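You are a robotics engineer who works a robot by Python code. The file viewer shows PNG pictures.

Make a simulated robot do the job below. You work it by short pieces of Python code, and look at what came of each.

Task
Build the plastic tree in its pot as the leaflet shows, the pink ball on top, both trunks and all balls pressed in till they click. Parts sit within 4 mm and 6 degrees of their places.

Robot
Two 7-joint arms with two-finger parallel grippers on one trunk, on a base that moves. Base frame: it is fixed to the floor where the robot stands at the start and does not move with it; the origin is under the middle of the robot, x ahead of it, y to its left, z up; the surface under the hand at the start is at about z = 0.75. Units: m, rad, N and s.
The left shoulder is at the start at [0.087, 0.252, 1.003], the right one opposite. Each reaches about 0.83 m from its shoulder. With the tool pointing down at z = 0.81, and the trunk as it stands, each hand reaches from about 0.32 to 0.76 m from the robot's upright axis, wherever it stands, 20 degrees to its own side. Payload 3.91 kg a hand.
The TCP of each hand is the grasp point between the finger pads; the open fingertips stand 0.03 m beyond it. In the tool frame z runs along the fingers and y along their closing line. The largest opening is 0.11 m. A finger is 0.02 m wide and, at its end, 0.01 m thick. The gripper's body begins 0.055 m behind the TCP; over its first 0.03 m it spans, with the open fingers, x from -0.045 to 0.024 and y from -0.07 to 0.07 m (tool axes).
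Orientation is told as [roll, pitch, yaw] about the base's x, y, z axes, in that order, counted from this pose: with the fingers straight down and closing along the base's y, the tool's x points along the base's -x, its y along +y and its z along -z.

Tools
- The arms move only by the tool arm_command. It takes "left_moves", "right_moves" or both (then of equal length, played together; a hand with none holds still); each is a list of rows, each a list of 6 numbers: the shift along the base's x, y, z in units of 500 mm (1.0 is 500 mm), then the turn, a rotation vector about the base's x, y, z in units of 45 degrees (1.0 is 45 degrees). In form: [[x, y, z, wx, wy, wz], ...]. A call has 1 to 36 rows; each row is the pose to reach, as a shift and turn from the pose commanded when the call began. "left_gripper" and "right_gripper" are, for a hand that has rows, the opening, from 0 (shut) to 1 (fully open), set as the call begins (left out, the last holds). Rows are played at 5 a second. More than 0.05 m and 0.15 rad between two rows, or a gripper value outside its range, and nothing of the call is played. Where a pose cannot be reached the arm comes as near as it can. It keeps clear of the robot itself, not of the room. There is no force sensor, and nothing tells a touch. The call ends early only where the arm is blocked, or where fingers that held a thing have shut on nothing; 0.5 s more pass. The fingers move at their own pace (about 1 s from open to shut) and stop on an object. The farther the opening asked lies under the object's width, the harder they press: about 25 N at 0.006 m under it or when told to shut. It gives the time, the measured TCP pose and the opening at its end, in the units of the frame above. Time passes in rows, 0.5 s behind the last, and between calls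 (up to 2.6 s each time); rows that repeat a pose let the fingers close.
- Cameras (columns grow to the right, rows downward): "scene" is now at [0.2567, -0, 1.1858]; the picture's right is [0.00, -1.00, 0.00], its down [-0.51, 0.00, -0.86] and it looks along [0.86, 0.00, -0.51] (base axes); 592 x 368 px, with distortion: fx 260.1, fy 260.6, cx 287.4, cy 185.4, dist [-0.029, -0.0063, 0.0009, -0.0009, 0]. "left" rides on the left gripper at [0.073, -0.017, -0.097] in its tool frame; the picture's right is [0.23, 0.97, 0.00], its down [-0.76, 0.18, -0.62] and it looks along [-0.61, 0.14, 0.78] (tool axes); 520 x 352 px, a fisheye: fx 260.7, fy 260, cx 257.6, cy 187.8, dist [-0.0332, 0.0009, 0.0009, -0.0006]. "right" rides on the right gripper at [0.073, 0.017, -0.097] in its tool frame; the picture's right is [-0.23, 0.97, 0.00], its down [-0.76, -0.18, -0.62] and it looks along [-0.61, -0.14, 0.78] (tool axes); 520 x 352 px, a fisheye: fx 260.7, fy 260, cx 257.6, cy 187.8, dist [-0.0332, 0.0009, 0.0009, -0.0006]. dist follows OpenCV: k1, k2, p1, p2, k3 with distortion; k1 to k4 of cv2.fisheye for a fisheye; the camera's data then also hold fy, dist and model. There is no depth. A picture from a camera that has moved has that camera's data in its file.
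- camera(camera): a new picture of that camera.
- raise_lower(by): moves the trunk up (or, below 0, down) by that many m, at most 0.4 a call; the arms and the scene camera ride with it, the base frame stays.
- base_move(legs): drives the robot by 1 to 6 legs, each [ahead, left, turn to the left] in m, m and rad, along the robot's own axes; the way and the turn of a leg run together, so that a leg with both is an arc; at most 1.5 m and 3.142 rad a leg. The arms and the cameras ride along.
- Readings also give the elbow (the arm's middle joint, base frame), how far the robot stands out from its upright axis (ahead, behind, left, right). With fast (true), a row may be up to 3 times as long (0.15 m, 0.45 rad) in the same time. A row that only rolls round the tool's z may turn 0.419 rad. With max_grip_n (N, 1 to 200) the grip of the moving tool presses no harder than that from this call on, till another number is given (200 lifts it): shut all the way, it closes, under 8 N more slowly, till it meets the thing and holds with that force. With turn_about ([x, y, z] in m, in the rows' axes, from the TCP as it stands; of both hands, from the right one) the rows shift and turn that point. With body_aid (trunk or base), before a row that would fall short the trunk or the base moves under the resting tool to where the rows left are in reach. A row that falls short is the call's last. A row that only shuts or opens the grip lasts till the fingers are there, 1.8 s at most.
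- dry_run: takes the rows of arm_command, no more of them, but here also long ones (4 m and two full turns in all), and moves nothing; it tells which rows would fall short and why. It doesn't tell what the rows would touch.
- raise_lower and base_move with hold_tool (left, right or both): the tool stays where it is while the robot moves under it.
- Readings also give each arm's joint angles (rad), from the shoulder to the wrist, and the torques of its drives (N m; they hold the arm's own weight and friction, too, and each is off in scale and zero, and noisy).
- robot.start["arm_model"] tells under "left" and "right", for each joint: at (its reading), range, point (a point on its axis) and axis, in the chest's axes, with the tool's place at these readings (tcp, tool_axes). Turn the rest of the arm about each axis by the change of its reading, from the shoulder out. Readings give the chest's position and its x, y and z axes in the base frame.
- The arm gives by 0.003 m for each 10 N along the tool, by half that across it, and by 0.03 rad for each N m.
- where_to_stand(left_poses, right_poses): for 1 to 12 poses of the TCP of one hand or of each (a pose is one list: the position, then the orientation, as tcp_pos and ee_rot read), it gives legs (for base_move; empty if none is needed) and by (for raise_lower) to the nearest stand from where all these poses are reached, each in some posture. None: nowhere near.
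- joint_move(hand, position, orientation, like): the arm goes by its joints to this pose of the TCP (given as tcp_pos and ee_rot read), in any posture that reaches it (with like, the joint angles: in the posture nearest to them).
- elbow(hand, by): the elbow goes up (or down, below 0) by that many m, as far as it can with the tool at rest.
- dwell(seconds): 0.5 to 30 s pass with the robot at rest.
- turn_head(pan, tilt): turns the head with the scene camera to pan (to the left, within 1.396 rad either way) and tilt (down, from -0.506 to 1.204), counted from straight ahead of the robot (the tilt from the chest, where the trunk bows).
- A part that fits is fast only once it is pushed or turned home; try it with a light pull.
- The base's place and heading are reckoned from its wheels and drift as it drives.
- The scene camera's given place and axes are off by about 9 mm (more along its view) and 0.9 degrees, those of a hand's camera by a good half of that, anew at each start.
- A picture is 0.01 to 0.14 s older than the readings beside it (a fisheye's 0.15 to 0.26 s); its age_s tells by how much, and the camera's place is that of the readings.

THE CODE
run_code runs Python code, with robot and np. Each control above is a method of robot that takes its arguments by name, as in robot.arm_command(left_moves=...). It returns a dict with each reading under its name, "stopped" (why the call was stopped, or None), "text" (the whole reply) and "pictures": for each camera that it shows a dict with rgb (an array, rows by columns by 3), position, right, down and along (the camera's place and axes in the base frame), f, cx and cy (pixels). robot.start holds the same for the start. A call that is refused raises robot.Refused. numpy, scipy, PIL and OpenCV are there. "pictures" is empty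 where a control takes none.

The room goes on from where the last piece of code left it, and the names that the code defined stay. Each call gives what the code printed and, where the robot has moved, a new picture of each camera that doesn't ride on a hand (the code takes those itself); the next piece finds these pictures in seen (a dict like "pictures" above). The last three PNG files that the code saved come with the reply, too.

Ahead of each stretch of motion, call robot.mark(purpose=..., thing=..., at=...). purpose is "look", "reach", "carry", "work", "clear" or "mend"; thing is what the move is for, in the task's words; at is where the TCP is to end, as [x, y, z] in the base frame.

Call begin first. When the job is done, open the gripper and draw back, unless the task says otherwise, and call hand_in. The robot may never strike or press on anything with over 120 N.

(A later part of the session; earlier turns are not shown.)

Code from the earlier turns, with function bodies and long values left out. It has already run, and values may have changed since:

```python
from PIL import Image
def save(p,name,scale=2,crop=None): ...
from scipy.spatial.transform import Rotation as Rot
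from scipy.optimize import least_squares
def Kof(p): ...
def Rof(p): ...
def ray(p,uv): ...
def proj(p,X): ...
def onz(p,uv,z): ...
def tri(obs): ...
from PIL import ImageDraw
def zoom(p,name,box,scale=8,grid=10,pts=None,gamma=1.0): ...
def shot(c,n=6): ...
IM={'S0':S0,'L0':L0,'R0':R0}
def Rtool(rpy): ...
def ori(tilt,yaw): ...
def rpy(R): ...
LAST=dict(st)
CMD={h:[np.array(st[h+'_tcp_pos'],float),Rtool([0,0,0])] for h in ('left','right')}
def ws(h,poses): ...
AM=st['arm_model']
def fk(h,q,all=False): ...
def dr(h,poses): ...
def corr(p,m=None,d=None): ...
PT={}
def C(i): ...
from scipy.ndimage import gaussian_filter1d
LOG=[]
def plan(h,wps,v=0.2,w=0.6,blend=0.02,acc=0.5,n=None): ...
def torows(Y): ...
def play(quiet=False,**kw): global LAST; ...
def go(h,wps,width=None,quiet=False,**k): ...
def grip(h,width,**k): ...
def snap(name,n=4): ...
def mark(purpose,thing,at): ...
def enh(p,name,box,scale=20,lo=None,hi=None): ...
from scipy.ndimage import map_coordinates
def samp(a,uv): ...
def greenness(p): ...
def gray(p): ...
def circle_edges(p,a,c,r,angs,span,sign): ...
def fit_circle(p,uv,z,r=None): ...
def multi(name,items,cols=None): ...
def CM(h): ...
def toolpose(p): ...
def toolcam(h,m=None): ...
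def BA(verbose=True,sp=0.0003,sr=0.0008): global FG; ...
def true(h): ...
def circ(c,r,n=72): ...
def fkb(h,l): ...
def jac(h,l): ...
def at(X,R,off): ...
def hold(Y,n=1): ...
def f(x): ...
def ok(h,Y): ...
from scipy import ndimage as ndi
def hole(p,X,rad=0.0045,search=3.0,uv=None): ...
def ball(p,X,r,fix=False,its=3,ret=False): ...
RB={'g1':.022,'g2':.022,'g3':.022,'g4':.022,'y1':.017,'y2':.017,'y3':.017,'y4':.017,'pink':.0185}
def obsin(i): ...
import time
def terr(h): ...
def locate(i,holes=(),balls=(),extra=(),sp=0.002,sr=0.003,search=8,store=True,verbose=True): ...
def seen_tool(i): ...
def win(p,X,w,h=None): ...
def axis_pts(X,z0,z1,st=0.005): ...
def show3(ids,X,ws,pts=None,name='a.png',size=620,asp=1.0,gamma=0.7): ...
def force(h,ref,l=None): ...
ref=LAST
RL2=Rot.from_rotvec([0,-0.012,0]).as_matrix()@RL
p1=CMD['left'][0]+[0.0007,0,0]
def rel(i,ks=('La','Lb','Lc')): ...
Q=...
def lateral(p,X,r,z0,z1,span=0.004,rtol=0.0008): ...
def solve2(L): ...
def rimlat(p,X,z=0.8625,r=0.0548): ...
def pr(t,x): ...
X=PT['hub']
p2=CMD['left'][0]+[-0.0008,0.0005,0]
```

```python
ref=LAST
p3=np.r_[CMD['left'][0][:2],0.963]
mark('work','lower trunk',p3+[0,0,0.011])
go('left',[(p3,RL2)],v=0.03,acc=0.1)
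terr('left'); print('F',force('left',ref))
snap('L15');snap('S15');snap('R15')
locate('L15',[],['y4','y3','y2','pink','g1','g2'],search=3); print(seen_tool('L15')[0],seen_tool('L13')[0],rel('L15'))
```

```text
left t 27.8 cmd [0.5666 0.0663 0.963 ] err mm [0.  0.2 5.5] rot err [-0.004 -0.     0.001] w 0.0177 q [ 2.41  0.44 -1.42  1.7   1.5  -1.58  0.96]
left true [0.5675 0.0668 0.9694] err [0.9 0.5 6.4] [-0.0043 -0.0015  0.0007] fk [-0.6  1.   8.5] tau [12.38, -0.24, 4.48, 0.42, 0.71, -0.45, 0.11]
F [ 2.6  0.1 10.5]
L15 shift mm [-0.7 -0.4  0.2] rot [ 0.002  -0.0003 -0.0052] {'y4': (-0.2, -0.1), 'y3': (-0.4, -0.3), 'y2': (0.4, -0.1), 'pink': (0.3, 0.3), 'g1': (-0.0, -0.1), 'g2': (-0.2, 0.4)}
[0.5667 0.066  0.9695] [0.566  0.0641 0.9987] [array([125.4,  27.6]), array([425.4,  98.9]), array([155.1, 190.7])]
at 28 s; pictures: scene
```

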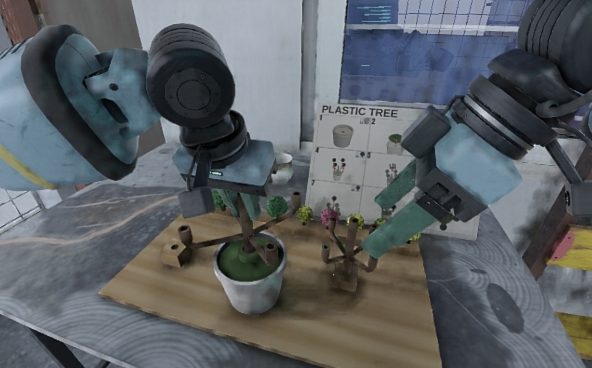

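```python
def shift(i,j,box):
    """sub-pixel shift of a patch from picture i to j"""
    x0,y0,x1,y1=box
    def ft(p):
        a=p['rgb'].astype(np.float32)+3; a=np.dstack([np.log(a.mean(2))*0.15,(a[...,1]-a[...,0])/a.sum(2),(a[...,1]-a[...,2])/a.sum(2)])
        return ndi.gaussian_filter(a,(0.8,0.8,0))-ndi.gaussian_filter(a,(3,3,0))
    A=ft(IM[i]);B=ft(IM[j]); yy,xx=np.mgrid[y0:y1,x0:x1]; a=A[y0:y1,x0:x1]
    f=lambda d:(np.dstack([map_coordinates(B[...,k],[yy+d[1],xx+d[0]],order=1,mode='nearest') for k in range(3)])-a).ravel()
    best=min(((f((u,v))**2).sum(),u,v) for u in range(-4,5) for v in range(-9,10))
    return least_squares(f,np.array(best[1:])+0.1,diff_step=0.02).x.round(2)
p3=np.r_[CMD['left'][0][:2],0.955]
mark('work','lower trunk',p3+[0,0,0.014])
go('left',[(p3,RL2)],v=0.03,acc=0.1)
terr('left'); print('F',force('left',ref))
snap('L16');snap('S16');snap('R16')
locate('L16',[],['y4','y3','y2','pink','g1','g2'],search=3); print(seen_tool('L16')[0],rel('L16'))
zs=seen_tool('L16')[0][2]
go('left',[(np.r_[p3[:2],zs+0.0035],RL2)],v=0.04,acc=0.12)
terr('left'); print('F',force('left',ref))
snap('L17');snap('S17');snap('R17')
locate('L17',[],['y4','y3','y2','pink','g1','g2'],search=3); print(seen_tool('L17')[0],rel('L17'))
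jb=win(C('R15'),np.r_[PT['hub'][:2],0.912],22,12); pb=(220,98,300,112)
for j in ('R16','R17'): print(j,'tree',shift('R15',j,jb),'pot',shift('R15',j,pb),'balls',shift('R15',j,(70,75,130,130)))
multi('a.png',[(IM[i],(170,50,360,230),3,{'gamma':.75,'grid':20}) for i in ('R15','R16','R17')])
```

```text
left t 28.6 cmd [0.5666 0.0663 0.955 ] err mm [-0.2  0.3 13.3] rot err [-0.007 -0.012  0.003] w 0.0177 q [ 2.4   0.44 -1.42  1.7   1.48 -1.57  0.97]
left true [0.5677 0.0659 0.9687] err [ 1.1 -0.3 13.7] [-0.0082 -0.0134  0.0015] fk [ 0.6  0.7 12.5] tau [6.57, 0.47, 0.0, 1.49, 1.85, -1.37, 0.08]
F [ 5.5 -2.3 22.1]
L16 shift mm [-1.1 -0.8  0.2] rot [ 0.002  -0.0002 -0.0032] {'y4': (-0.1, -0.1), 'y3': (-0.1, -0.1), 'y2': (0.2, -0.1), 'pink': (-0.1, 0.1), 'g1': (-0.0, 0.0), 'g2': (0.0, 0.1)}
[0.5666 0.0649 0.969 ] [array([124.1,  27.1]), array([426.3, 100.3]), array([153.4, 188.3])]
left t 29.6 cmd [0.5666 0.0663 0.9725] err mm [-0.3  0.7 -4.1] rot err [-0.003 -0.003 -0.001] w 0.0177 q [ 2.4   0.44 -1.42  1.7   1.49 -1.58  0.97]
left true [0.5671 0.0675 0.9694] err [ 0.6  1.2 -3.1] [-0.0015 -0.0018  0.0029] fk [-0.4  0.6 -5.2] tau [21.47, 0.68, 11.25, -1.73, -0.53, 0.13, -0.04]
F [ 1.3 -0.6 -8.3]
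L17 shift mm [ 1.  -2.5  1.3] rot [-0.0013 -0.0014 -0.0043] {'y4': (-0.2, -0.1), 'y3': (0.0, -0.0), 'y2': (0.0, -0.2), 'pink': (0.1, 0.3), 'g1': (-0.1, -0.2), 'g2': (-0.0, 0.3)}
[0.5682 0.0645 0.9708] [array([123.8,  27.8]), array([426.8, 101.1]), array([152.5, 188.2])]
R16 tree [-0.15  0.27] pot [-0.08  0.04] balls [0.   0.13]
R17 tree [0.62 0.13] pot [1.25 0.06] balls [0.4  0.18]
at 30 s; pictures: scene, a.png
```

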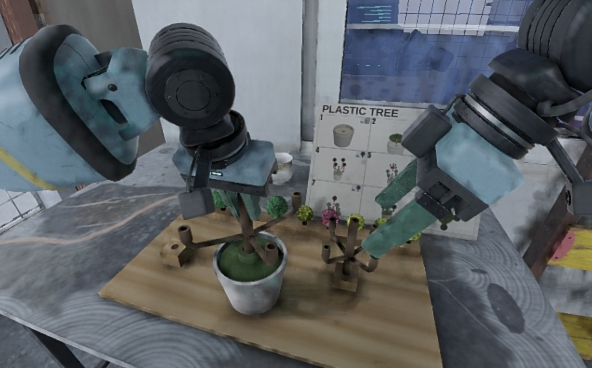

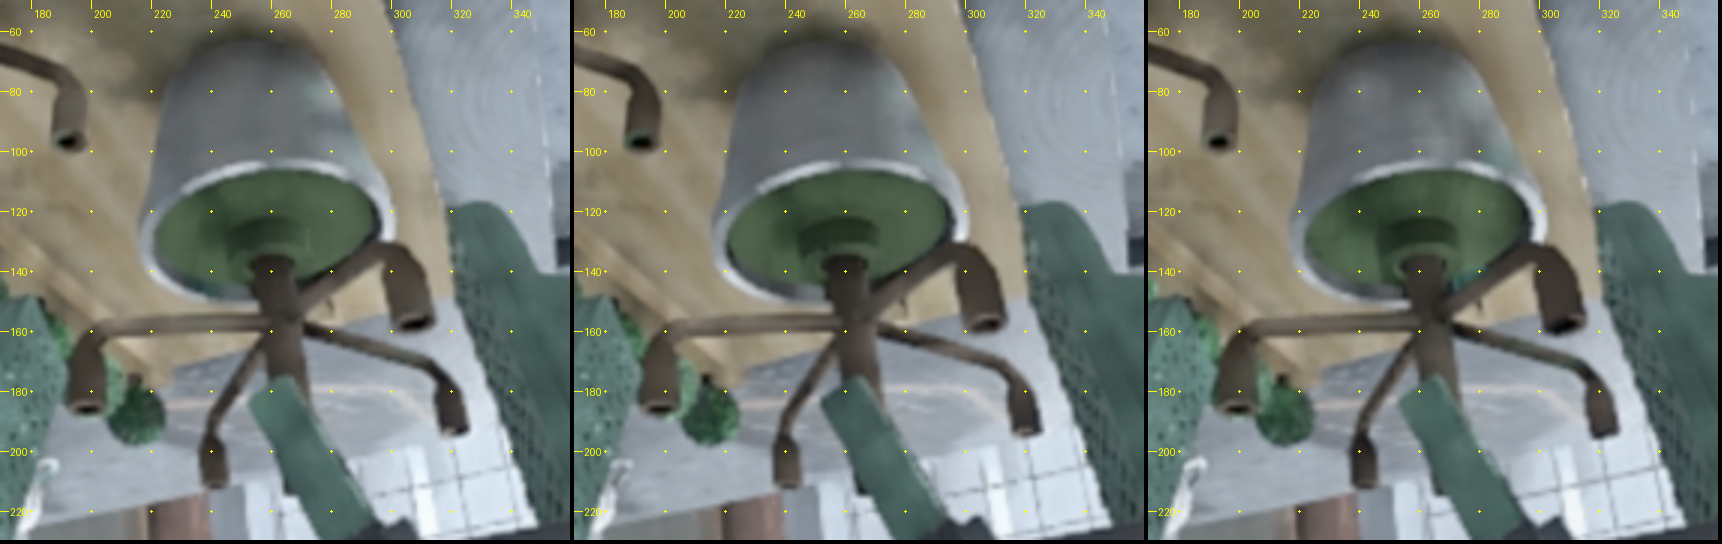

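```python
def spheres(h,q,c,A,w=0.06):
    """the arm as balls: centres, radii, labels"""
    m=AM[h]; R=np.eye(3); t=np.zeros(3); pts=[];ax=[]
    for i in range(7):
        a=np.array(m['axis'][i]);p=np.array(m['point'][i]); a=a/np.linalg.norm(a)
        pts.append(c+A@(R@p+t)); ax.append(A@R@a)
        Ri=Rot.from_rotvec(a*(q[i]-m['at'][i])).as_matrix(); t=R@(p-Ri@p)+t; R=R@Ri
    T=c+A@(R@np.array(m['tcp'])+t); Rt=A@R@np.array(m['tool_axes']).T
    S=[]
    for f_ in np.linspace(0.3,1,6): S.append((pts[1]+f_*(pts[3]-pts[1]),0.062,'upper'))
    W=pts[5]; u=ax[4]*np.sign(ax[4]@(pts[4]-W))
    for d,r in ((0.05,0.047),(0.08,0.052),(0.11,0.058),(0.14,0.058),(0.17,0.055),(0.2,0.05),(0.24,0.05),(0.28,0.055)): S.append((W+d*u,r,'fore'))
    for d in (-0.03,0,0.03): S.append((W+d*ax[5],0.044,'wrist'))
    for z in (-0.16,-0.135): S.append((T+Rt@[0,0,z],0.043,'flange'))
    for y in (-0.05,-0.025,0,0.025,0.05):
        for z in (-0.075,-0.095): S.append((T+Rt@[0,y,z],0.031,'body'))
    for y in (-0.02,0.02): S.append((T+Rt@[-0.032,y,-0.09],0.022,'body'))
    tc,M=CM(h); S.append((T+Rt@(tc-0.014*M[:,2]),0.028,'cam'))
    for s in(-1,1):
        for x in(-0.005,0.005):
            for z,r in((0.024,0.0062),(0.014,0.0062),(-0.002,0.0085),(-0.02,0.01),(-0.04,0.011)): S.append((T+Rt@[x,s*(w/2+r),z],r,'finger'))
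    return np.array([s[0] for s in S]),np.array([s[1] for s in S]),[s[2] for s in S]
def overlay(i,name):
    l=IM[i]['read']; p=C(i); im=Image.fromarray(p['rgb']).resize((1480,920),Image.BICUBIC); d=ImageDraw.Draw(im)
    for h in('left','right'):
        cs,rs,_=spheres(h,l[h+'_joint angles'],np.array(l['chest position']),np.array(l['chest axes']).T,l[h+'_width'])
        for c,r in zip(cs,rs):
            v=c-p['position']; D=np.linalg.norm(v); v=v/D
            if v@p['along']<0.55: continue
            e1=np.cross(v,[0,0,1.]);e1/=np.linalg.norm(e1);e2=np.cross(v,e1); al=np.arcsin(min(r/D,.99)); t=np.linspace(0,6.2832,40)[:,None]
            uv=(proj(p,p['position']+v*np.cos(al)+np.sin(al)*(np.cos(t)*e1+np.sin(t)*e2))+.5)*2.5
            d.line([tuple(x) for x in uv],fill='yellow')
    im.save(name)
overlay('S7','a.png');overlay('S9','b.png')
print('legs',onz(C('R0'),[(206,46),(426,74)],0.0))
print('edge',onz(C('R0'),[(90,74),(200,59),(300,63),(400,77),(500,112)],0.755))
print('leaflet',tri([(C('S4'),(317.5,103.5)),(C('R9'),(65,259.5))]),onz(C('R9'),[(119,120)],0.755),onz(C('S4'),[(477,240)],0.755))
print(LAST['stands out'])
```

```text
legs [[ 0.3586 -0.3511  0.    ]
 [ 0.647   0.6958  0.    ]]
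edge [[ 0.27   -0.405   0.755 ]
 [ 0.3222 -0.2013  0.755 ]
 [ 0.3652 -0.0527  0.755 ]
 [ 0.4083  0.121   0.755 ]
 [ 0.4969  0.4298  0.755 ]]
leaflet (array([ 0.9678, -0.0807,  1.014 ]), [array([ 0. , -0.1]), array([ 0. , -0.1])]) [[ 0.8144 -0.0451  0.755 ]] [[ 0.7136 -0.45    0.755 ]]
[0.591, 0.32, 0.433, 0.531]
at 30 s; pictures: a.png, b.png
```

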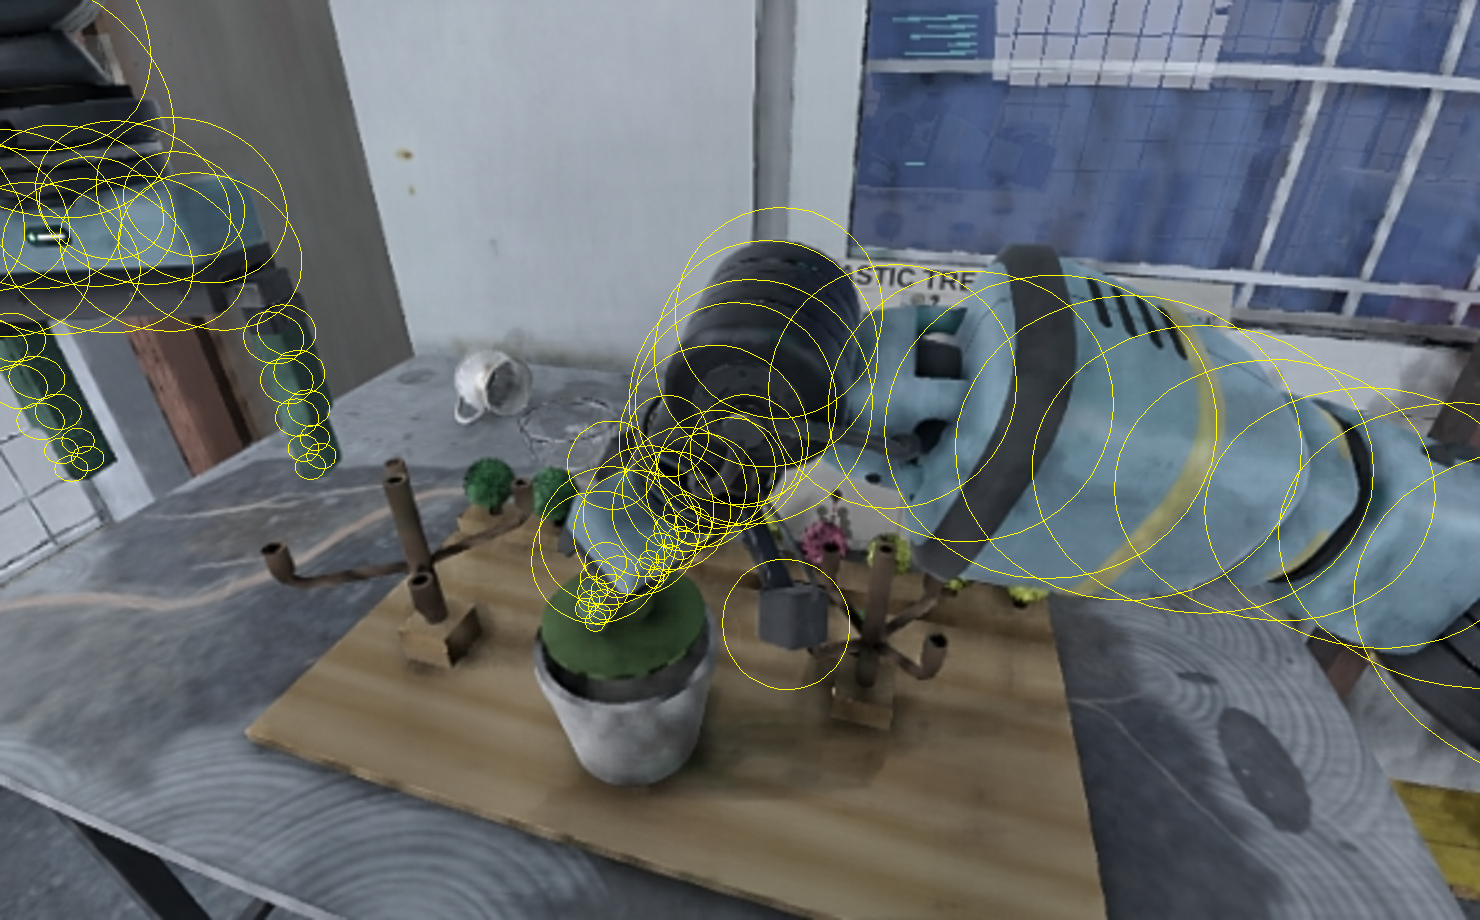

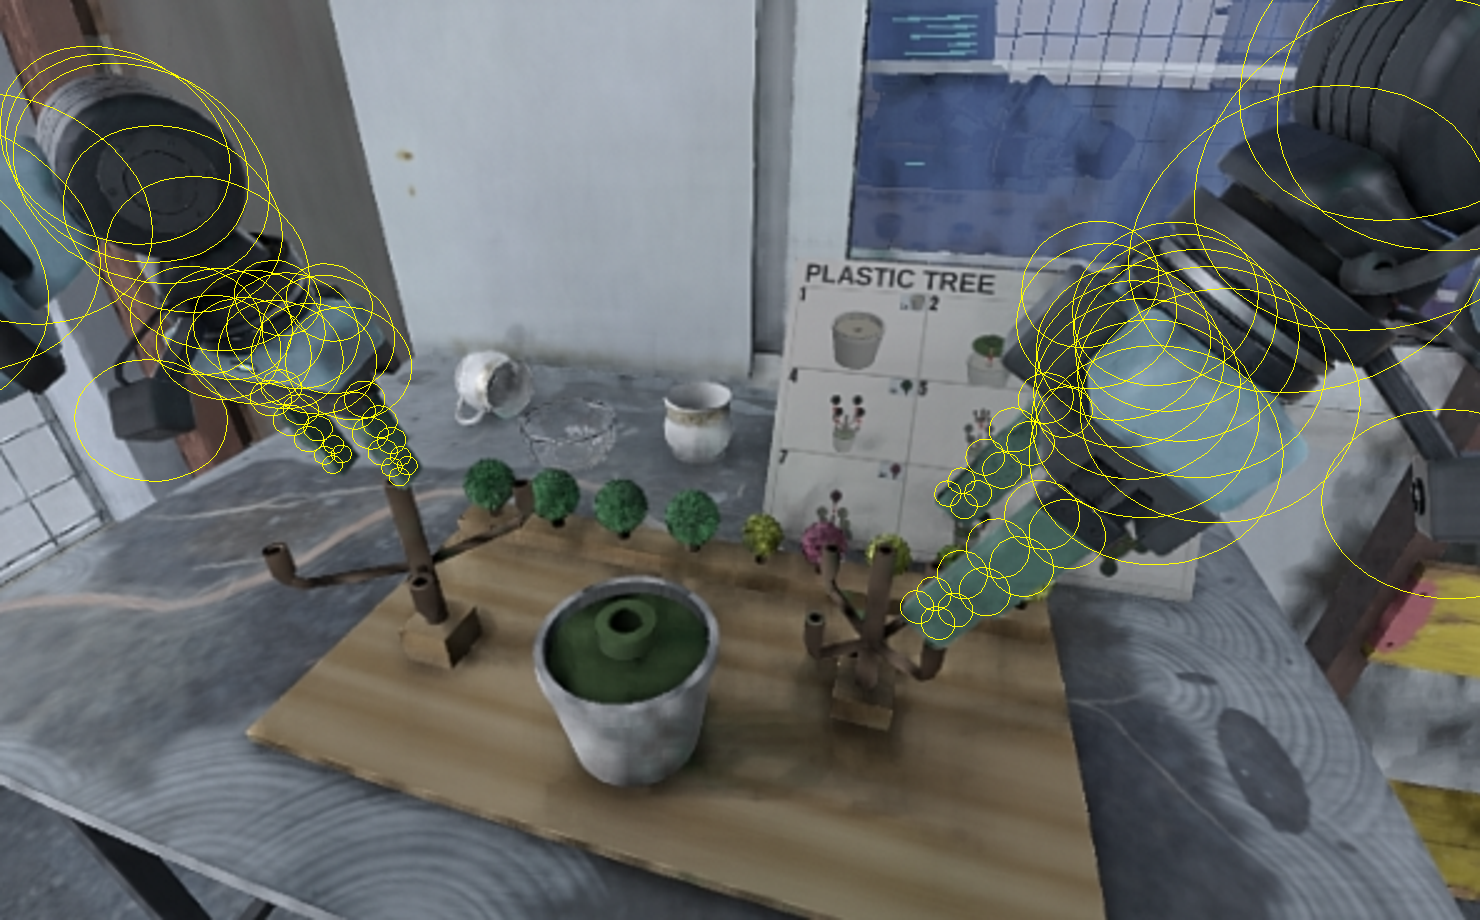

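```python
def rotm(a,t):
    K=np.array([[0,-a[2],a[1]],[a[2],0,-a[0]],[-a[1],a[0],0]]); return np.eye(3)+np.sin(t)*K+(1-np.cos(t))*K@K
AX={h:np.array(AM[h]['axis'])/np.linalg.norm(AM[h]['axis'],axis=1)[:,None] for h in AM}; AP={h:np.array(AM[h]['point']) for h in AM}
TA={h:Rot.from_matrix(np.array(AM[h]['tool_axes']).T).as_matrix() for h in AM}
def chain(h,q,c,A):
    R=A; t=c; pts=np.zeros((7,3)); ax=np.zeros((7,3))
    for i in range(7):
        p=AP[h][i]; pts[i]=R@p+t; ax[i]=R@AX[h][i]; Ri=rotm(AX[h][i],q[i]-AM[h]['at'][i]); t=R@(p-Ri@p)+t; R=R@Ri
    return R@AM[h]['tcp']+t,R@TA[h],pts,ax
def swivel(h,pts):
    u=pts[5]-pts[1]; u/=np.linalg.norm(u); o=np.cross([0,0,1.],u)*(1 if h=='left' else -1); o/=np.linalg.norm(o); up=np.array([0,0,1.])-u[2]*u; up/=np.linalg.norm(up)
    e=pts[3]-pts[1]; return np.arctan2(e@up,e@o)
def chest(l=None): l=l or LAST; return np.array(l['chest position']),Rot.from_matrix(np.array(l['chest axes']).T).as_matrix()
for h in('left','right'): print(h,[round(np.degrees(swivel(h,chain(h,l[h+'_joint angles'],*chest(l))[2]))) for l,_ in LOG])
def ik(h,p,R,q0,c,A,sw=None,its=40):
    q=np.array(q0,float); lo,hi=np.array(AM[h]['range']).T
    for it in range(its):
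        T,Rt,pts,ax=chain(h,q,c,A); E=R@Rt.T
        e=np.r_[p-T,0.3*0.5*np.array([E[2,1]-E[1,2],E[0,2]-E[2,0],E[1,0]-E[0,1]])]
        J=np.r_[np.cross(ax,T-pts).T,0.3*ax.T]
        err=np.linalg.norm(e)
        if sw is not None:
            s0=swivel(h,pts); g_=np.zeros(7)
            for i in range(4):
                P2=pts.copy(); P2[i+1:]+=1e-5*np.cross(ax[i],pts[i+1:]-pts[i]); g_[i]=(swivel(h,P2)-s0)/1e-5
            J=np.r_[J,[0.05*g_]]; e=np.r_[e,0.05*(sw-s0)]
        if np.linalg.norm(e)<2e-4: break
        dq=J.T@np.linalg.solve(J@J.T+2e-5*np.eye(len(e)),e); dq*=min(1,0.4/np.abs(dq).max()); q=np.clip(q+dq,lo,hi); q[3]=max(q[3],0.25)
    return q,err
def spheres(h,q,c,A,w=0.06):
    T,Rt,pts,ax=chain(h,q,c,A); S=[]
    for f_ in np.linspace(0.3,1,6): S.append((pts[1]+f_*(pts[3]-pts[1]),0.062,'upper'))
    W=pts[5]; u=ax[4]*np.sign(ax[4]@(pts[4]-W))
    for d,r in ((0.045,0.045),(0.085,0.068),(0.11,0.063),(0.14,0.058),(0.17,0.052),(0.2,0.045),(0.24,0.048),(0.28,0.055)): S.append((W+d*u,r,'fore'))
    for d in (-0.025,0,0.025): S.append((W+d*ax[5],0.042,'wrist'))
    for z in (-0.16,-0.135): S.append((T+Rt@[0,0,z],0.043,'flange'))
    for y in (-0.05,-0.025,0,0.025,0.05):
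        for z in (-0.075,-0.095): S.append((T+Rt@[0,y,z],0.029,'body'))
    for y in (-0.02,0.02): S.append((T+Rt@[-0.032,y,-0.09],0.022,'body'))
    tc,M=CM(h); S.append((T+Rt@(tc-0.014*M[:,2]),0.023,'cam'))
    for s in(-1,1):
        for x in(-0.005,0.005):
            for z,r in((0.025,0.0057),(0.014,0.0057),(-0.001,0.008),(-0.02,0.0095),(-0.04,0.011)): S.append((T+Rt@[x,s*(w/2+r),z],r,'finger'))
    return np.array([s[0] for s in S]),np.array([s[1] for s in S]),[s[2] for s in S]
def rod(a,b,r,name):
    a=np.array(a);b=np.array(b); n=max(2,int(np.linalg.norm(b-a)/0.008)+1); return [(a+(b-a)*t,r,name) for t in np.linspace(0,1,n)]
def trunk_obs(top,socks,L,jz,name):
    o=rod(top-[0,0,0.006],top-[0,0,L],0.0095,name)
    for k,s in socks.items(): o+=rod(s-[0,0,.005],s-[0,0,0.024],0.009,k)+rod(s-[0,0,0.028],top-[0,0,jz],0.005,k)
    return o
TOP=np.array([0.5697,0.0640,0.983]); ANG=28.5
def sock(top,r,dz,a): return top+[r*np.cos(np.radians(a)),r*np.sin(np.radians(a)),dz]
SK={k:sock(TOP,0.0877,-0.030,ANG+90*n) for n,k in enumerate('ABCD')}
def obstacles(balls,upper_on=False):
    o=trunk_obs(TOP,SK,0.13,0.085,'Ltrunk')+[(np.r_[TOP[:2],0.815],0.062,'pot')]+[(x,0.008,'pot') for x in circ(np.r_[TOP[:2],0.858],0.055,24)]
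    if upper_on is True: o+=trunk_obs(TOP+[0,0,0.119],{k:sock(TOP,0.0545,0.084,ANG+90*n) for n,k in enumerate('abcd')},0.12,0.08,'Utrunk')
    elif upper_on is False: o+=trunk_obs(PT['Utop'],{k:PT[k] for k in('Ua','Ub','Uc','Ud')},0.12,0.08,'Ustand')
    for k,X in balls.items(): o.append((X,RB[k],k))
    return np.array([s[0] for s in o]),np.array([s[1] for s in o]),[s[2] for s in o]
def clearance(S,O,skip=()):
    D=np.linalg.norm(S[0][:,None]-O[0][None],axis=2)-S[1][:,None]-O[1][None]
    for n,l in enumerate(S[2]):
        if l in skip: D[n]=9
    i,j=np.unravel_index(D.argmin(),D.shape); return round(D[i,j]*1000),S[2][i],O[2][j]
def basechest(bx,by,th,dz=0):
    c,A=chest(); Rz=rotm([0,0,1],np.radians(th)); return Rz@c+[bx,by,dz],Rz@A
rack={k:PT[k] for k in RB}
def state(placed): 
    b=dict(rack)
    for k,s in placed.items(): b[k]=SK[s]+[0,0,0.034] if s in SK else sock(TOP,0.0545,0.084+0.027,ANG+90*'abcd'.index(s))
    return b
full={'g4':'D','g3':'C','g2':'A','g1':'B'}
cases=[('left','g4',obstacles(state({}))),('left','g3',obstacles(state({'g4':'D'}))),('left','g2',obstacles(state({'g4':'D','g3':'C'}))),('left','g1',obstacles(state({'g4':'D','g3':'C','g2':'A'}))),('right','y1',obstacles(state(full),True)),('right','pink',obstacles(state(full|{'y1':'a','y2':'b','y3':'c','y4':'d'}),True))]
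t0=time.time()
for base in ((0,0,0),(0.08,0.03,0),(0.13,0.04,0)):
    c,A=basechest(*base); print('BASE',base)
    for h,k,O in cases:
        line=''
        for tilt in (5,15,25,35,45):
            best=None
            for yaw in ((-85,-70,-55,-40,-16) if h=='left' else (25,40,55,70)):
                p,R=at(PT[k],ori(tilt,yaw),[0,0,0.016]); q,e=ik(h,p,R,LAST[h+'_joint angles'],c,A,np.radians(8),25)
                if e<0.001 and q[3]>0.5:
                    cl=clearance(spheres(h,q,c,A),O,('finger',))
                    if best is None or cl[0]>best[0][0]: best=(cl,yaw,round(q[3],2))
            line+=' |t%d '%tilt+('-' if best is None else '%d %s/%s y%d q%.1f'%(*best[0],best[1],best[2]))
        print(k,line)
print(time.time()-t0)
```

```text
left [-9, -9, -9, -9, -9, -9, -9, -9, -7, -6, -6, -2, -1, -1, -1, -1, -1, -2]
right [-4, -2, -2, -2, -2, -7, -7, -16, -15, -15, -15, -15, -15, -15, -15, -15, -15, -15]
BASE (0, 0, 0)
g4  |t5 - |t15 - |t25 -7 fore/A y-40 q0.6 |t35 6 fore/A y-55 q0.7 |t45 11 body/g3 y-70 q0.5
g3  |t5 - |t15 - |t25 1 cam/A y-16 q0.7 |t35 22 body/g2 y-55 q0.6 |t45 15 body/A y-40 q1.0
g2  |t5 - |t15 - |t25 - |t35 37 body/g2 y-16 q0.9 |t45 35 wrist/A y-16 q1.1
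g1  |t5 - |t15 - |t25 - |t35 37 body/g1 y-16 q0.7 |t45 37 body/g1 y-40 q0.5
y1  |t5 - |t15 - |t25 -8 wrist/g4 y25 q0.9 |t35 -5 wrist/g4 y25 q1.1 |t45 19 body/D y25 q1.3
pink  |t5 - |t15 34 wrist/g4 y25 q0.9 |t25 35 wrist/g4 y25 q1.1 |t35 38 body/D y25 q1.3 |t45 42 body/pink y25 q1.4
BASE (0.08, 0.03, 0)
g4  |t5 9 fore/A y-55 q0.5 |t15 14 fore/A y-85 q0.7 |t25 24 fore/A y-85 q0.8 |t35 22 body/g3 y-85 q0.9 |t45 11 body/g3 y-70 q1.2
g3  |t5 35 fore/A y-70 q0.6 |t15 37 body/g3 y-85 q0.7 |t25 34 body/g2 y-85 q0.8 |t35 23 body/g2 y-85 q0.8 |t45 15 body/A y-40 q1.5
g2  |t5 37 body/g2 y-40 q0.5 |t15 37 body/g2 y-70 q0.7 |t25 37 body/g2 y-16 q1.2 |t35 37 body/g2 y-16 q1.4 |t45 37 body/g2 y-16 q1.5
g1  |t5 - |t15 37 body/g1 y-55 q0.6 |t25 37 body/g1 y-70 q0.6 |t35 37 body/g1 y-70 q0.7 |t45 37 body/g1 y-70 q0.8
y1  |t5 25 fore/g4 y25 q1.0 |t15 22 wrist/g4 y40 q1.2 |t25 15 wrist/g4 y40 q1.4 |t35 25 body/pink y40 q1.6 |t45 19 body/D y25 q1.7
pink  |t5 42 body/pink y25 q1.2 |t15 42 body/pink y40 q1.4 |t25 42 body/pink y40 q1.6 |t35 42 body/pink y40 q1.7 |t45 42 body/pink y25 q1.8
BASE (0.13, 0.04, 0)
g4  |t5 26 fore/A y-85 q0.9 |t15 30 fore/A y-85 q1.1 |t25 34 body/g3 y-85 q1.2 |t35 22 body/g3 y-85 q1.2 |t45 11 body/g3 y-70 q1.5
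g3  |t5 37 body/g3 y-85 q1.0 |t15 37 body/g3 y-85 q1.1 |t25 34 body/g2 y-85 q1.2 |t35 23 body/g2 y-85 q1.2 |t45 15 body/A y-40 q1.7
g2  |t5 37 body/g2 y-85 q0.9 |t15 37 body/g2 y-85 q1.0 |t25 37 body/g2 y-16 q1.5 |t35 37 body/g2 y-16 q1.6 |t45 37 body/g2 y-16 q1.8
g1  |t5 37 body/g1 y-85 q0.8 |t15 37 body/g1 y-85 q0.9 |t25 37 body/g1 y-85 q0.9 |t35 37 body/g1 y-85 q0.9 |t45 37 body/g1 y-85 q0.9
y1  |t5 39 wrist/g4 y40 q1.3 |t15 21 wrist/g4 y40 q1.5 |t25 17 wrist/g4 y40 q1.7 |t35 25 body/pink y40 q1.8 |t45 19 body/D y25 q1.9
pink  |t5 42 body/pink y25 q1.5 |t15 42 body/pink y40 q1.7 |t25 42 body/pink y40 q1.8 |t35 42 body/pink y40 q1.9 |t45 42 body/pink y25 q2.0
2.1554925441741943
at 30 s; pictures: none, as the robot has not moved
```

```python
cases=[('left','g3',obstacles(state({}))),('left','g4',obstacles(state({'g3':'D'}))),('right','y1',obstacles(state(full|{'y2':'a','y3':'b','y4':'c'}),True))]
for base in ((0,0,0,0),(0.04,0.0,0,0),(0.06,0.0,0,0),(0.06,0,0,0.1),(0.09,0,0,0.1)):
    c,A=basechest(*base); print('BASE',base)
    for h,k,O in cases:
        line=''
        for tilt in (20,30,35,40,45,50):
            best=None
            for yaw in (range(-90,-10,5) if h=='left' else range(10,75,5)):
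                p,R=at(PT[k],ori(tilt,yaw),[0,0,0.016]); q,e=ik(h,p,R,LAST[h+'_joint angles'],c,A,np.radians(0),25)
                if e<0.001 and q[3]>0.55 and abs(q[6])<2.93:
                    cl=clearance(spheres(h,q,c,A),O,('finger',))
                    if best is None or cl[0]>best[0][0]: best=(cl,yaw,round(q[3],2))
            line+=' |t%d '%tilt+('-' if best is None else '%d %s/%s y%d q%.1f'%(*best[0],best[1],best[2]))
        print(k,line)
```

```text
BASE (0, 0, 0, 0)
g3  |t20 - |t30 26 body/A y-40 q0.7 |t35 23 body/A y-50 q0.7 |t40 20 body/g2 y-50 q0.8 |t45 18 body/A y-45 q1.0 |t50 17 body/g2 y-45 q1.0
g4  |t20 - |t30 -4 fore/A y-55 q0.6 |t35 5 fore/A y-55 q0.7 |t40 13 fore/A y-65 q0.6 |t45 15 wrist/A y-65 q0.7 |t50 19 body/A y-70 q0.6
y1  |t20 0 wrist/g4 y25 q0.7 |t30 -2 wrist/g4 y30 q1.0 |t35 12 wrist/g4 y35 q1.1 |t40 21 wrist/g4 y35 q1.2 |t45 19 body/D y25 q1.3 |t50 18 body/pink y20 q1.4
BASE (0.04, 0.0, 0, 0)
g3  |t20 35 body/g2 y-65 q0.6 |t30 28 body/g2 y-75 q0.6 |t35 23 body/A y-50 q1.1 |t40 20 body/g2 y-50 q1.1 |t45 18 body/A y-45 q1.2 |t50 17 body/g2 y-45 q1.3
g4  |t20 -2 fore/A y-70 q0.6 |t30 10 fore/A y-75 q0.7 |t35 18 fore/A y-75 q0.8 |t40 24 fore/A y-85 q0.6 |t45 29 body/A y-85 q0.6 |t50 28 cam/g2 y-85 q0.6
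y1  |t20 10 wrist/g4 y35 q1.0 |t30 17 wrist/g4 y40 q1.2 |t35 23 wrist/g4 y40 q1.3 |t40 22 body/pink y35 q1.4 |t45 19 body/D y25 q1.5 |t50 18 body/pink y20 q1.6
BASE (0.06, 0.0, 0, 0)
g3  |t20 37 body/g3 y-80 q0.6 |t30 28 body/g2 y-85 q0.6 |t35 23 body/g2 y-85 q0.6 |t40 20 body/g2 y-50 q1.3 |t45 18 body/A y-45 q1.4 |t50 17 body/g2 y-45 q1.4
g4  |t20 8 fore/A y-85 q0.6 |t30 19 fore/A y-85 q0.7 |t35 26 fore/A y-85 q0.8 |t40 28 body/A y-85 q0.8 |t45 29 body/A y-85 q0.8 |t50 28 cam/g2 y-85 q0.8
y1  |t20 16 wrist/g4 y40 q1.2 |t30 18 wrist/g4 y40 q1.3 |t35 25 wrist/g4 y40 q1.4 |t40 22 body/pink y35 q1.5 |t45 19 body/D y25 q1.6 |t50 18 body/pink y20 q1.6
BASE (0.06, 0, 0, 0.1)
g3  |t20 37 body/g3 y-75 q0.6 |t30 28 body/g2 y-80 q0.6 |t35 23 body/g2 y-80 q0.6 |t40 20 body/g2 y-50 q1.2 |t45 18 body/A y-45 q1.3 |t50 17 body/g2 y-45 q1.3
g4  |t20 16 fore/A y-80 q0.6 |t30 23 fore/A y-85 q0.6 |t35 28 fore/A y-85 q0.7 |t40 28 body/A y-85 q0.7 |t45 29 body/A y-85 q0.7 |t50 28 cam/g2 y-85 q0.7
y1  |t20 10 wrist/g4 y35 q1.1 |t30 18 wrist/g4 y40 q1.3 |t35 25 wrist/g4 y40 q1.3 |t40 22 body/pink y35 q1.4 |t45 19 body/D y25 q1.5 |t50 18 wrist/g4 y20 q1.5
BASE (0.09, 0, 0, 0.1)
g3  |t20 37 body/g3 y-90 q0.8 |t30 29 body/g2 y-90 q0.8 |t35 23 body/g2 y-90 q0.8 |t40 20 body/g2 y-50 q1.4 |t45 18 body/A y-45 q1.4 |t50 17 body/g2 y-45 q1.5
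g4  |t20 27 fore/A y-90 q0.8 |t30 34 body/A y-90 q0.9 |t35 33 body/A y-90 q0.9 |t40 28 body/A y-85 q1.0 |t45 29 body/A y-85 q1.0 |t50 28 cam/g2 y-85 q1.0
y1  |t20 23 wrist/g4 y45 q1.3 |t30 27 wrist/g4 y45 q1.4 |t35 25 body/pink y40 q1.5 |t40 22 body/pink y35 q1.6 |t45 19 body/D y25 q1.6 |t50 17 body/pink y25 q1.7
at 30 s; pictures: none, as the robot has not moved
```

```python
def body(r):
    global LAST
    LAST={k:v for k,v in r.items() if k!='pictures'}; print(r['text'])
mark('clear','lower trunk',CMD['left'][0]+[0,0,0.1])
grip('left',0.059)
body(robot.raise_lower(by=0.10))
for h in CMD: CMD[h][0]=CMD[h][0]+[0,0,0.1]; terr(h)
snap('S18');snap('R18');snap('L18')
print({k:IM['S18'][k] for k in('position','along')})
for base in ((0.07,0,0,0),(0.09,0,0,0),(0.11,0,0,0)):
    c,A=basechest(*base); print('BASE',base)
    for h,k,O in cases:
        line=''
        for tilt in (25,30,35):
            best=None
            for yaw in (range(-90,-10,5) if h=='left' else range(10,75,5)):
                p,R=at(PT[k],ori(tilt,yaw),[0,0,0.016]); q,e=ik(h,p,R,LAST[h+'_joint angles'],c,A,np.radians(0),25)
                if e<0.001 and q[3]>0.55 and abs(q[6])<2.93:
                    cl=clearance(spheres(h,q,c,A),O,('finger',))
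                    if best is None or cl[0]>best[0][0]: best=(cl,yaw,round(q[3],2))
            line+=' |t%d '%tilt+('-' if best is None else '%d %s/%s y%d q%.1f'%(*best[0],best[1],best[2]))
        print(k,line)
```

```text
left t 30.6 cmd [0.5666 0.0663 0.9725] err mm [-0.7  1.7 -0.7] rot err [-0.003 -0.003 -0.001] w 0.0584 q [ 2.41  0.44 -1.41  1.7   1.5  -1.59  0.96]
time: 32.5
left_tcp_pos: [0.5659, 0.0675, 1.0713]
left_ee_rot: [0.001, -0.36, -0.3]
left_width: 0.0584
left_joint angles: [2.016, 0.307, -0.99, 1.62, 1.199, -1.906, 0.838]
left_joint torques: [18.51, -0.03, 7.21, 1.13, 0.0, 0.11, 0.07]
left_elbow: [0.3943, 0.3273, 1.0877]
right_tcp_pos: [0.4773, -0.109, 1.119]
right_ee_rot: [0.004, -0.529, 1.149]
right_width: 0.0751
right_joint angles: [2.002, 0.611, -0.841, 1.927, -1.484, 1.71, -2.978]
right_joint torques: [14.68, 1.08, 7.23, -0.1, 0.27, -0.56, -0.09]
right_elbow: [0.3582, -0.4256, 1.0939]
trunk travel left (down, up): [-0.362, 0.152]
robot x, y, heading: [0.0025, -0.0016, 0.001]
stands out: [0.596, 0.303, 0.404, 0.502]
chest position: [0.0544, -0.0, 1.1069]
chest axes: [[0.8662, 0.0, -0.4997], [0.0, 1.0, 0.0], [0.4997, 0.0, 0.8662]]
head pan, tilt: [0.0, 0.531]
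left true [0.5663 0.0676 1.0713] err [-0.3  1.3 -1.2] [-0.0015  0.0011 -0.0013] fk [-0.7  1.5 -0.8] tau [18.51, -0.03, 7.21, 1.13, 0.0, 0.11, 0.07]
right true [ 0.4758 -0.1103  1.121 ] err [ 0.8 -0.3  1. ] [ 0.0057  0.0016 -0.0018] fk [ 2.5  0.1 -1.3] tau [14.68, 1.08, 7.23, -0.1, 0.27, -0.56, -0.09]
{'position': array([ 0.23  , -0.    ,  1.2858]), 'along': array([ 0.8627,  0.    , -0.5057])}
BASE (0.07, 0, 0, 0)
g3  |t25 33 body/g2 y-75 q0.6 |t30 28 body/g2 y-75 q0.7 |t35 23 body/g2 y-80 q0.6
g4  |t25 16 fore/A y-80 q0.6 |t30 20 fore/A y-80 q0.7 |t35 26 fore/A y-80 q0.7
y1  |t25 15 wrist/g4 y40 q1.2 |t30 18 wrist/g4 y40 q1.2 |t35 24 wrist/g4 y40 q1.3
BASE (0.09, 0, 0, 0)
g3  |t25 35 body/g2 y-90 q0.6 |t30 29 body/g2 y-90 q0.6 |t35 23 body/g2 y-90 q0.6
g4  |t25 24 fore/A y-90 q0.7 |t30 29 fore/A y-90 q0.7 |t35 33 body/A y-90 q0.7
y1  |t25 15 wrist/g4 y40 q1.3 |t30 26 wrist/g4 y45 q1.3 |t35 25 body/pink y40 q1.4
BASE (0.11, 0, 0, 0)
g3  |t25 35 body/g2 y-90 q0.8 |t30 29 body/g2 y-90 q0.8 |t35 23 body/g2 y-90 q0.8
g4  |t25 31 fore/A y-90 q0.9 |t30 34 body/A y-90 q0.9 |t35 33 body/A y-90 q0.9
y1  |t25 23 wrist/g4 y45 q1.4 |t30 28 wrist/g4 y45 q1.4 |t35 25 body/pink y40 q1.5
at 32 s; pictures: scene
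```

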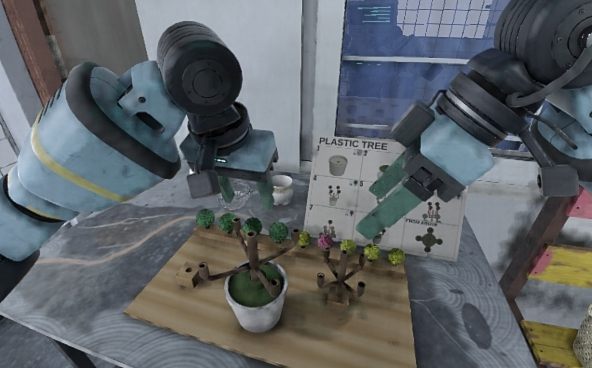

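```python
mark('reach','dark green ball',CMD['left'][0]+[0.10,0,0])
b0=np.array(LAST['robot x, y, heading'])
body(robot.base_move(legs=[[0.10,0,0]]))
b1=np.array(LAST['robot x, y, heading']); Rz=rotm([0,0,1],b1[2]-b0[2])
for h in CMD: CMD[h]=[Rz@(CMD[h][0]-np.r_[b0[:2],0])+np.r_[b1[:2],0],Rz@CMD[h][1]]
mark('look','tree',CMD['left'][0])
r=robot.turn_head(pan=0.0,tilt=0.85); LAST={k:v for k,v in r.items() if k!='pictures'}
for h in CMD: terr(h)
snap('S19');snap('R19');snap('L19')
pts=[PT[k] for k in RB]+list(SK.values())+[TOP]+[PT[k] for k in('Ua','Ub','Uc','Ud','Utop')]
multi('a.png',[(IM[i],(0,0,480,250),2,{'pts':proj(C(i),pts),'grid':0,'gamma':.8}) for i in ('R18','L18','R19','L19')],2)
zoom(IM['S19'],'b.png',(120,110,460,310),5,pts=proj(C('S19'),pts),gamma=.75,grid=20)
```

```text
time: 34.0
left_tcp_pos: [0.6661, 0.0676, 1.0719]
left_ee_rot: [-0.001, -0.361, -0.296]
left_width: 0.0584
left_joint angles: [2.018, 0.307, -0.991, 1.62, 1.201, -1.906, 0.84]
left_joint torques: [18.23, 0.72, 7.23, 1.03, -0.11, 0.19, 0.02]
left_elbow: [0.4955, 0.3275, 1.0919]
right_tcp_pos: [0.5784, -0.1082, 1.1192]
right_ee_rot: [0.003, -0.529, 1.151]
right_width: 0.0751
right_joint angles: [2.004, 0.611, -0.841, 1.927, -1.484, 1.71, -2.978]
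right_joint torques: [14.6, 1.89, 7.24, -0.16, 0.35, -0.54, -0.05]
right_elbow: [0.4594, -0.4232, 1.0936]
trunk travel left (down, up): [-0.361, 0.153]
robot x, y, heading: [0.1038, -0.0035, 0.005]
stands out: [0.596, 0.303, 0.404, 0.502]
chest position: [0.1557, -0.0014, 1.1067]
chest axes: [[0.866, 0.0011, -0.5001], [-0.0013, 1.0, 0.0], [0.5001, 0.0006, 0.866]]
head pan, tilt: [0.0, 0.531]
left true [0.6675 0.0664 1.0733] err [-0.1 -0.2  0.8] [-0.005   0.0009 -0.0045] fk [-1.2  0.2 -0.2] tau [18.54, 0.34, 6.97, 1.01, -0.11, 0.18, 0.01]
right true [ 0.5772 -0.1092  1.1209] err [0.5 0.8 0.9] [ 0.0053 -0.0005 -0.0023] fk [ 1.7 -0.7 -0.5] tau [14.48, 1.55, 7.21, 0.12, 0.29, -0.54, -0.02]
at 35 s; pictures: scene, a.png, b.png
```

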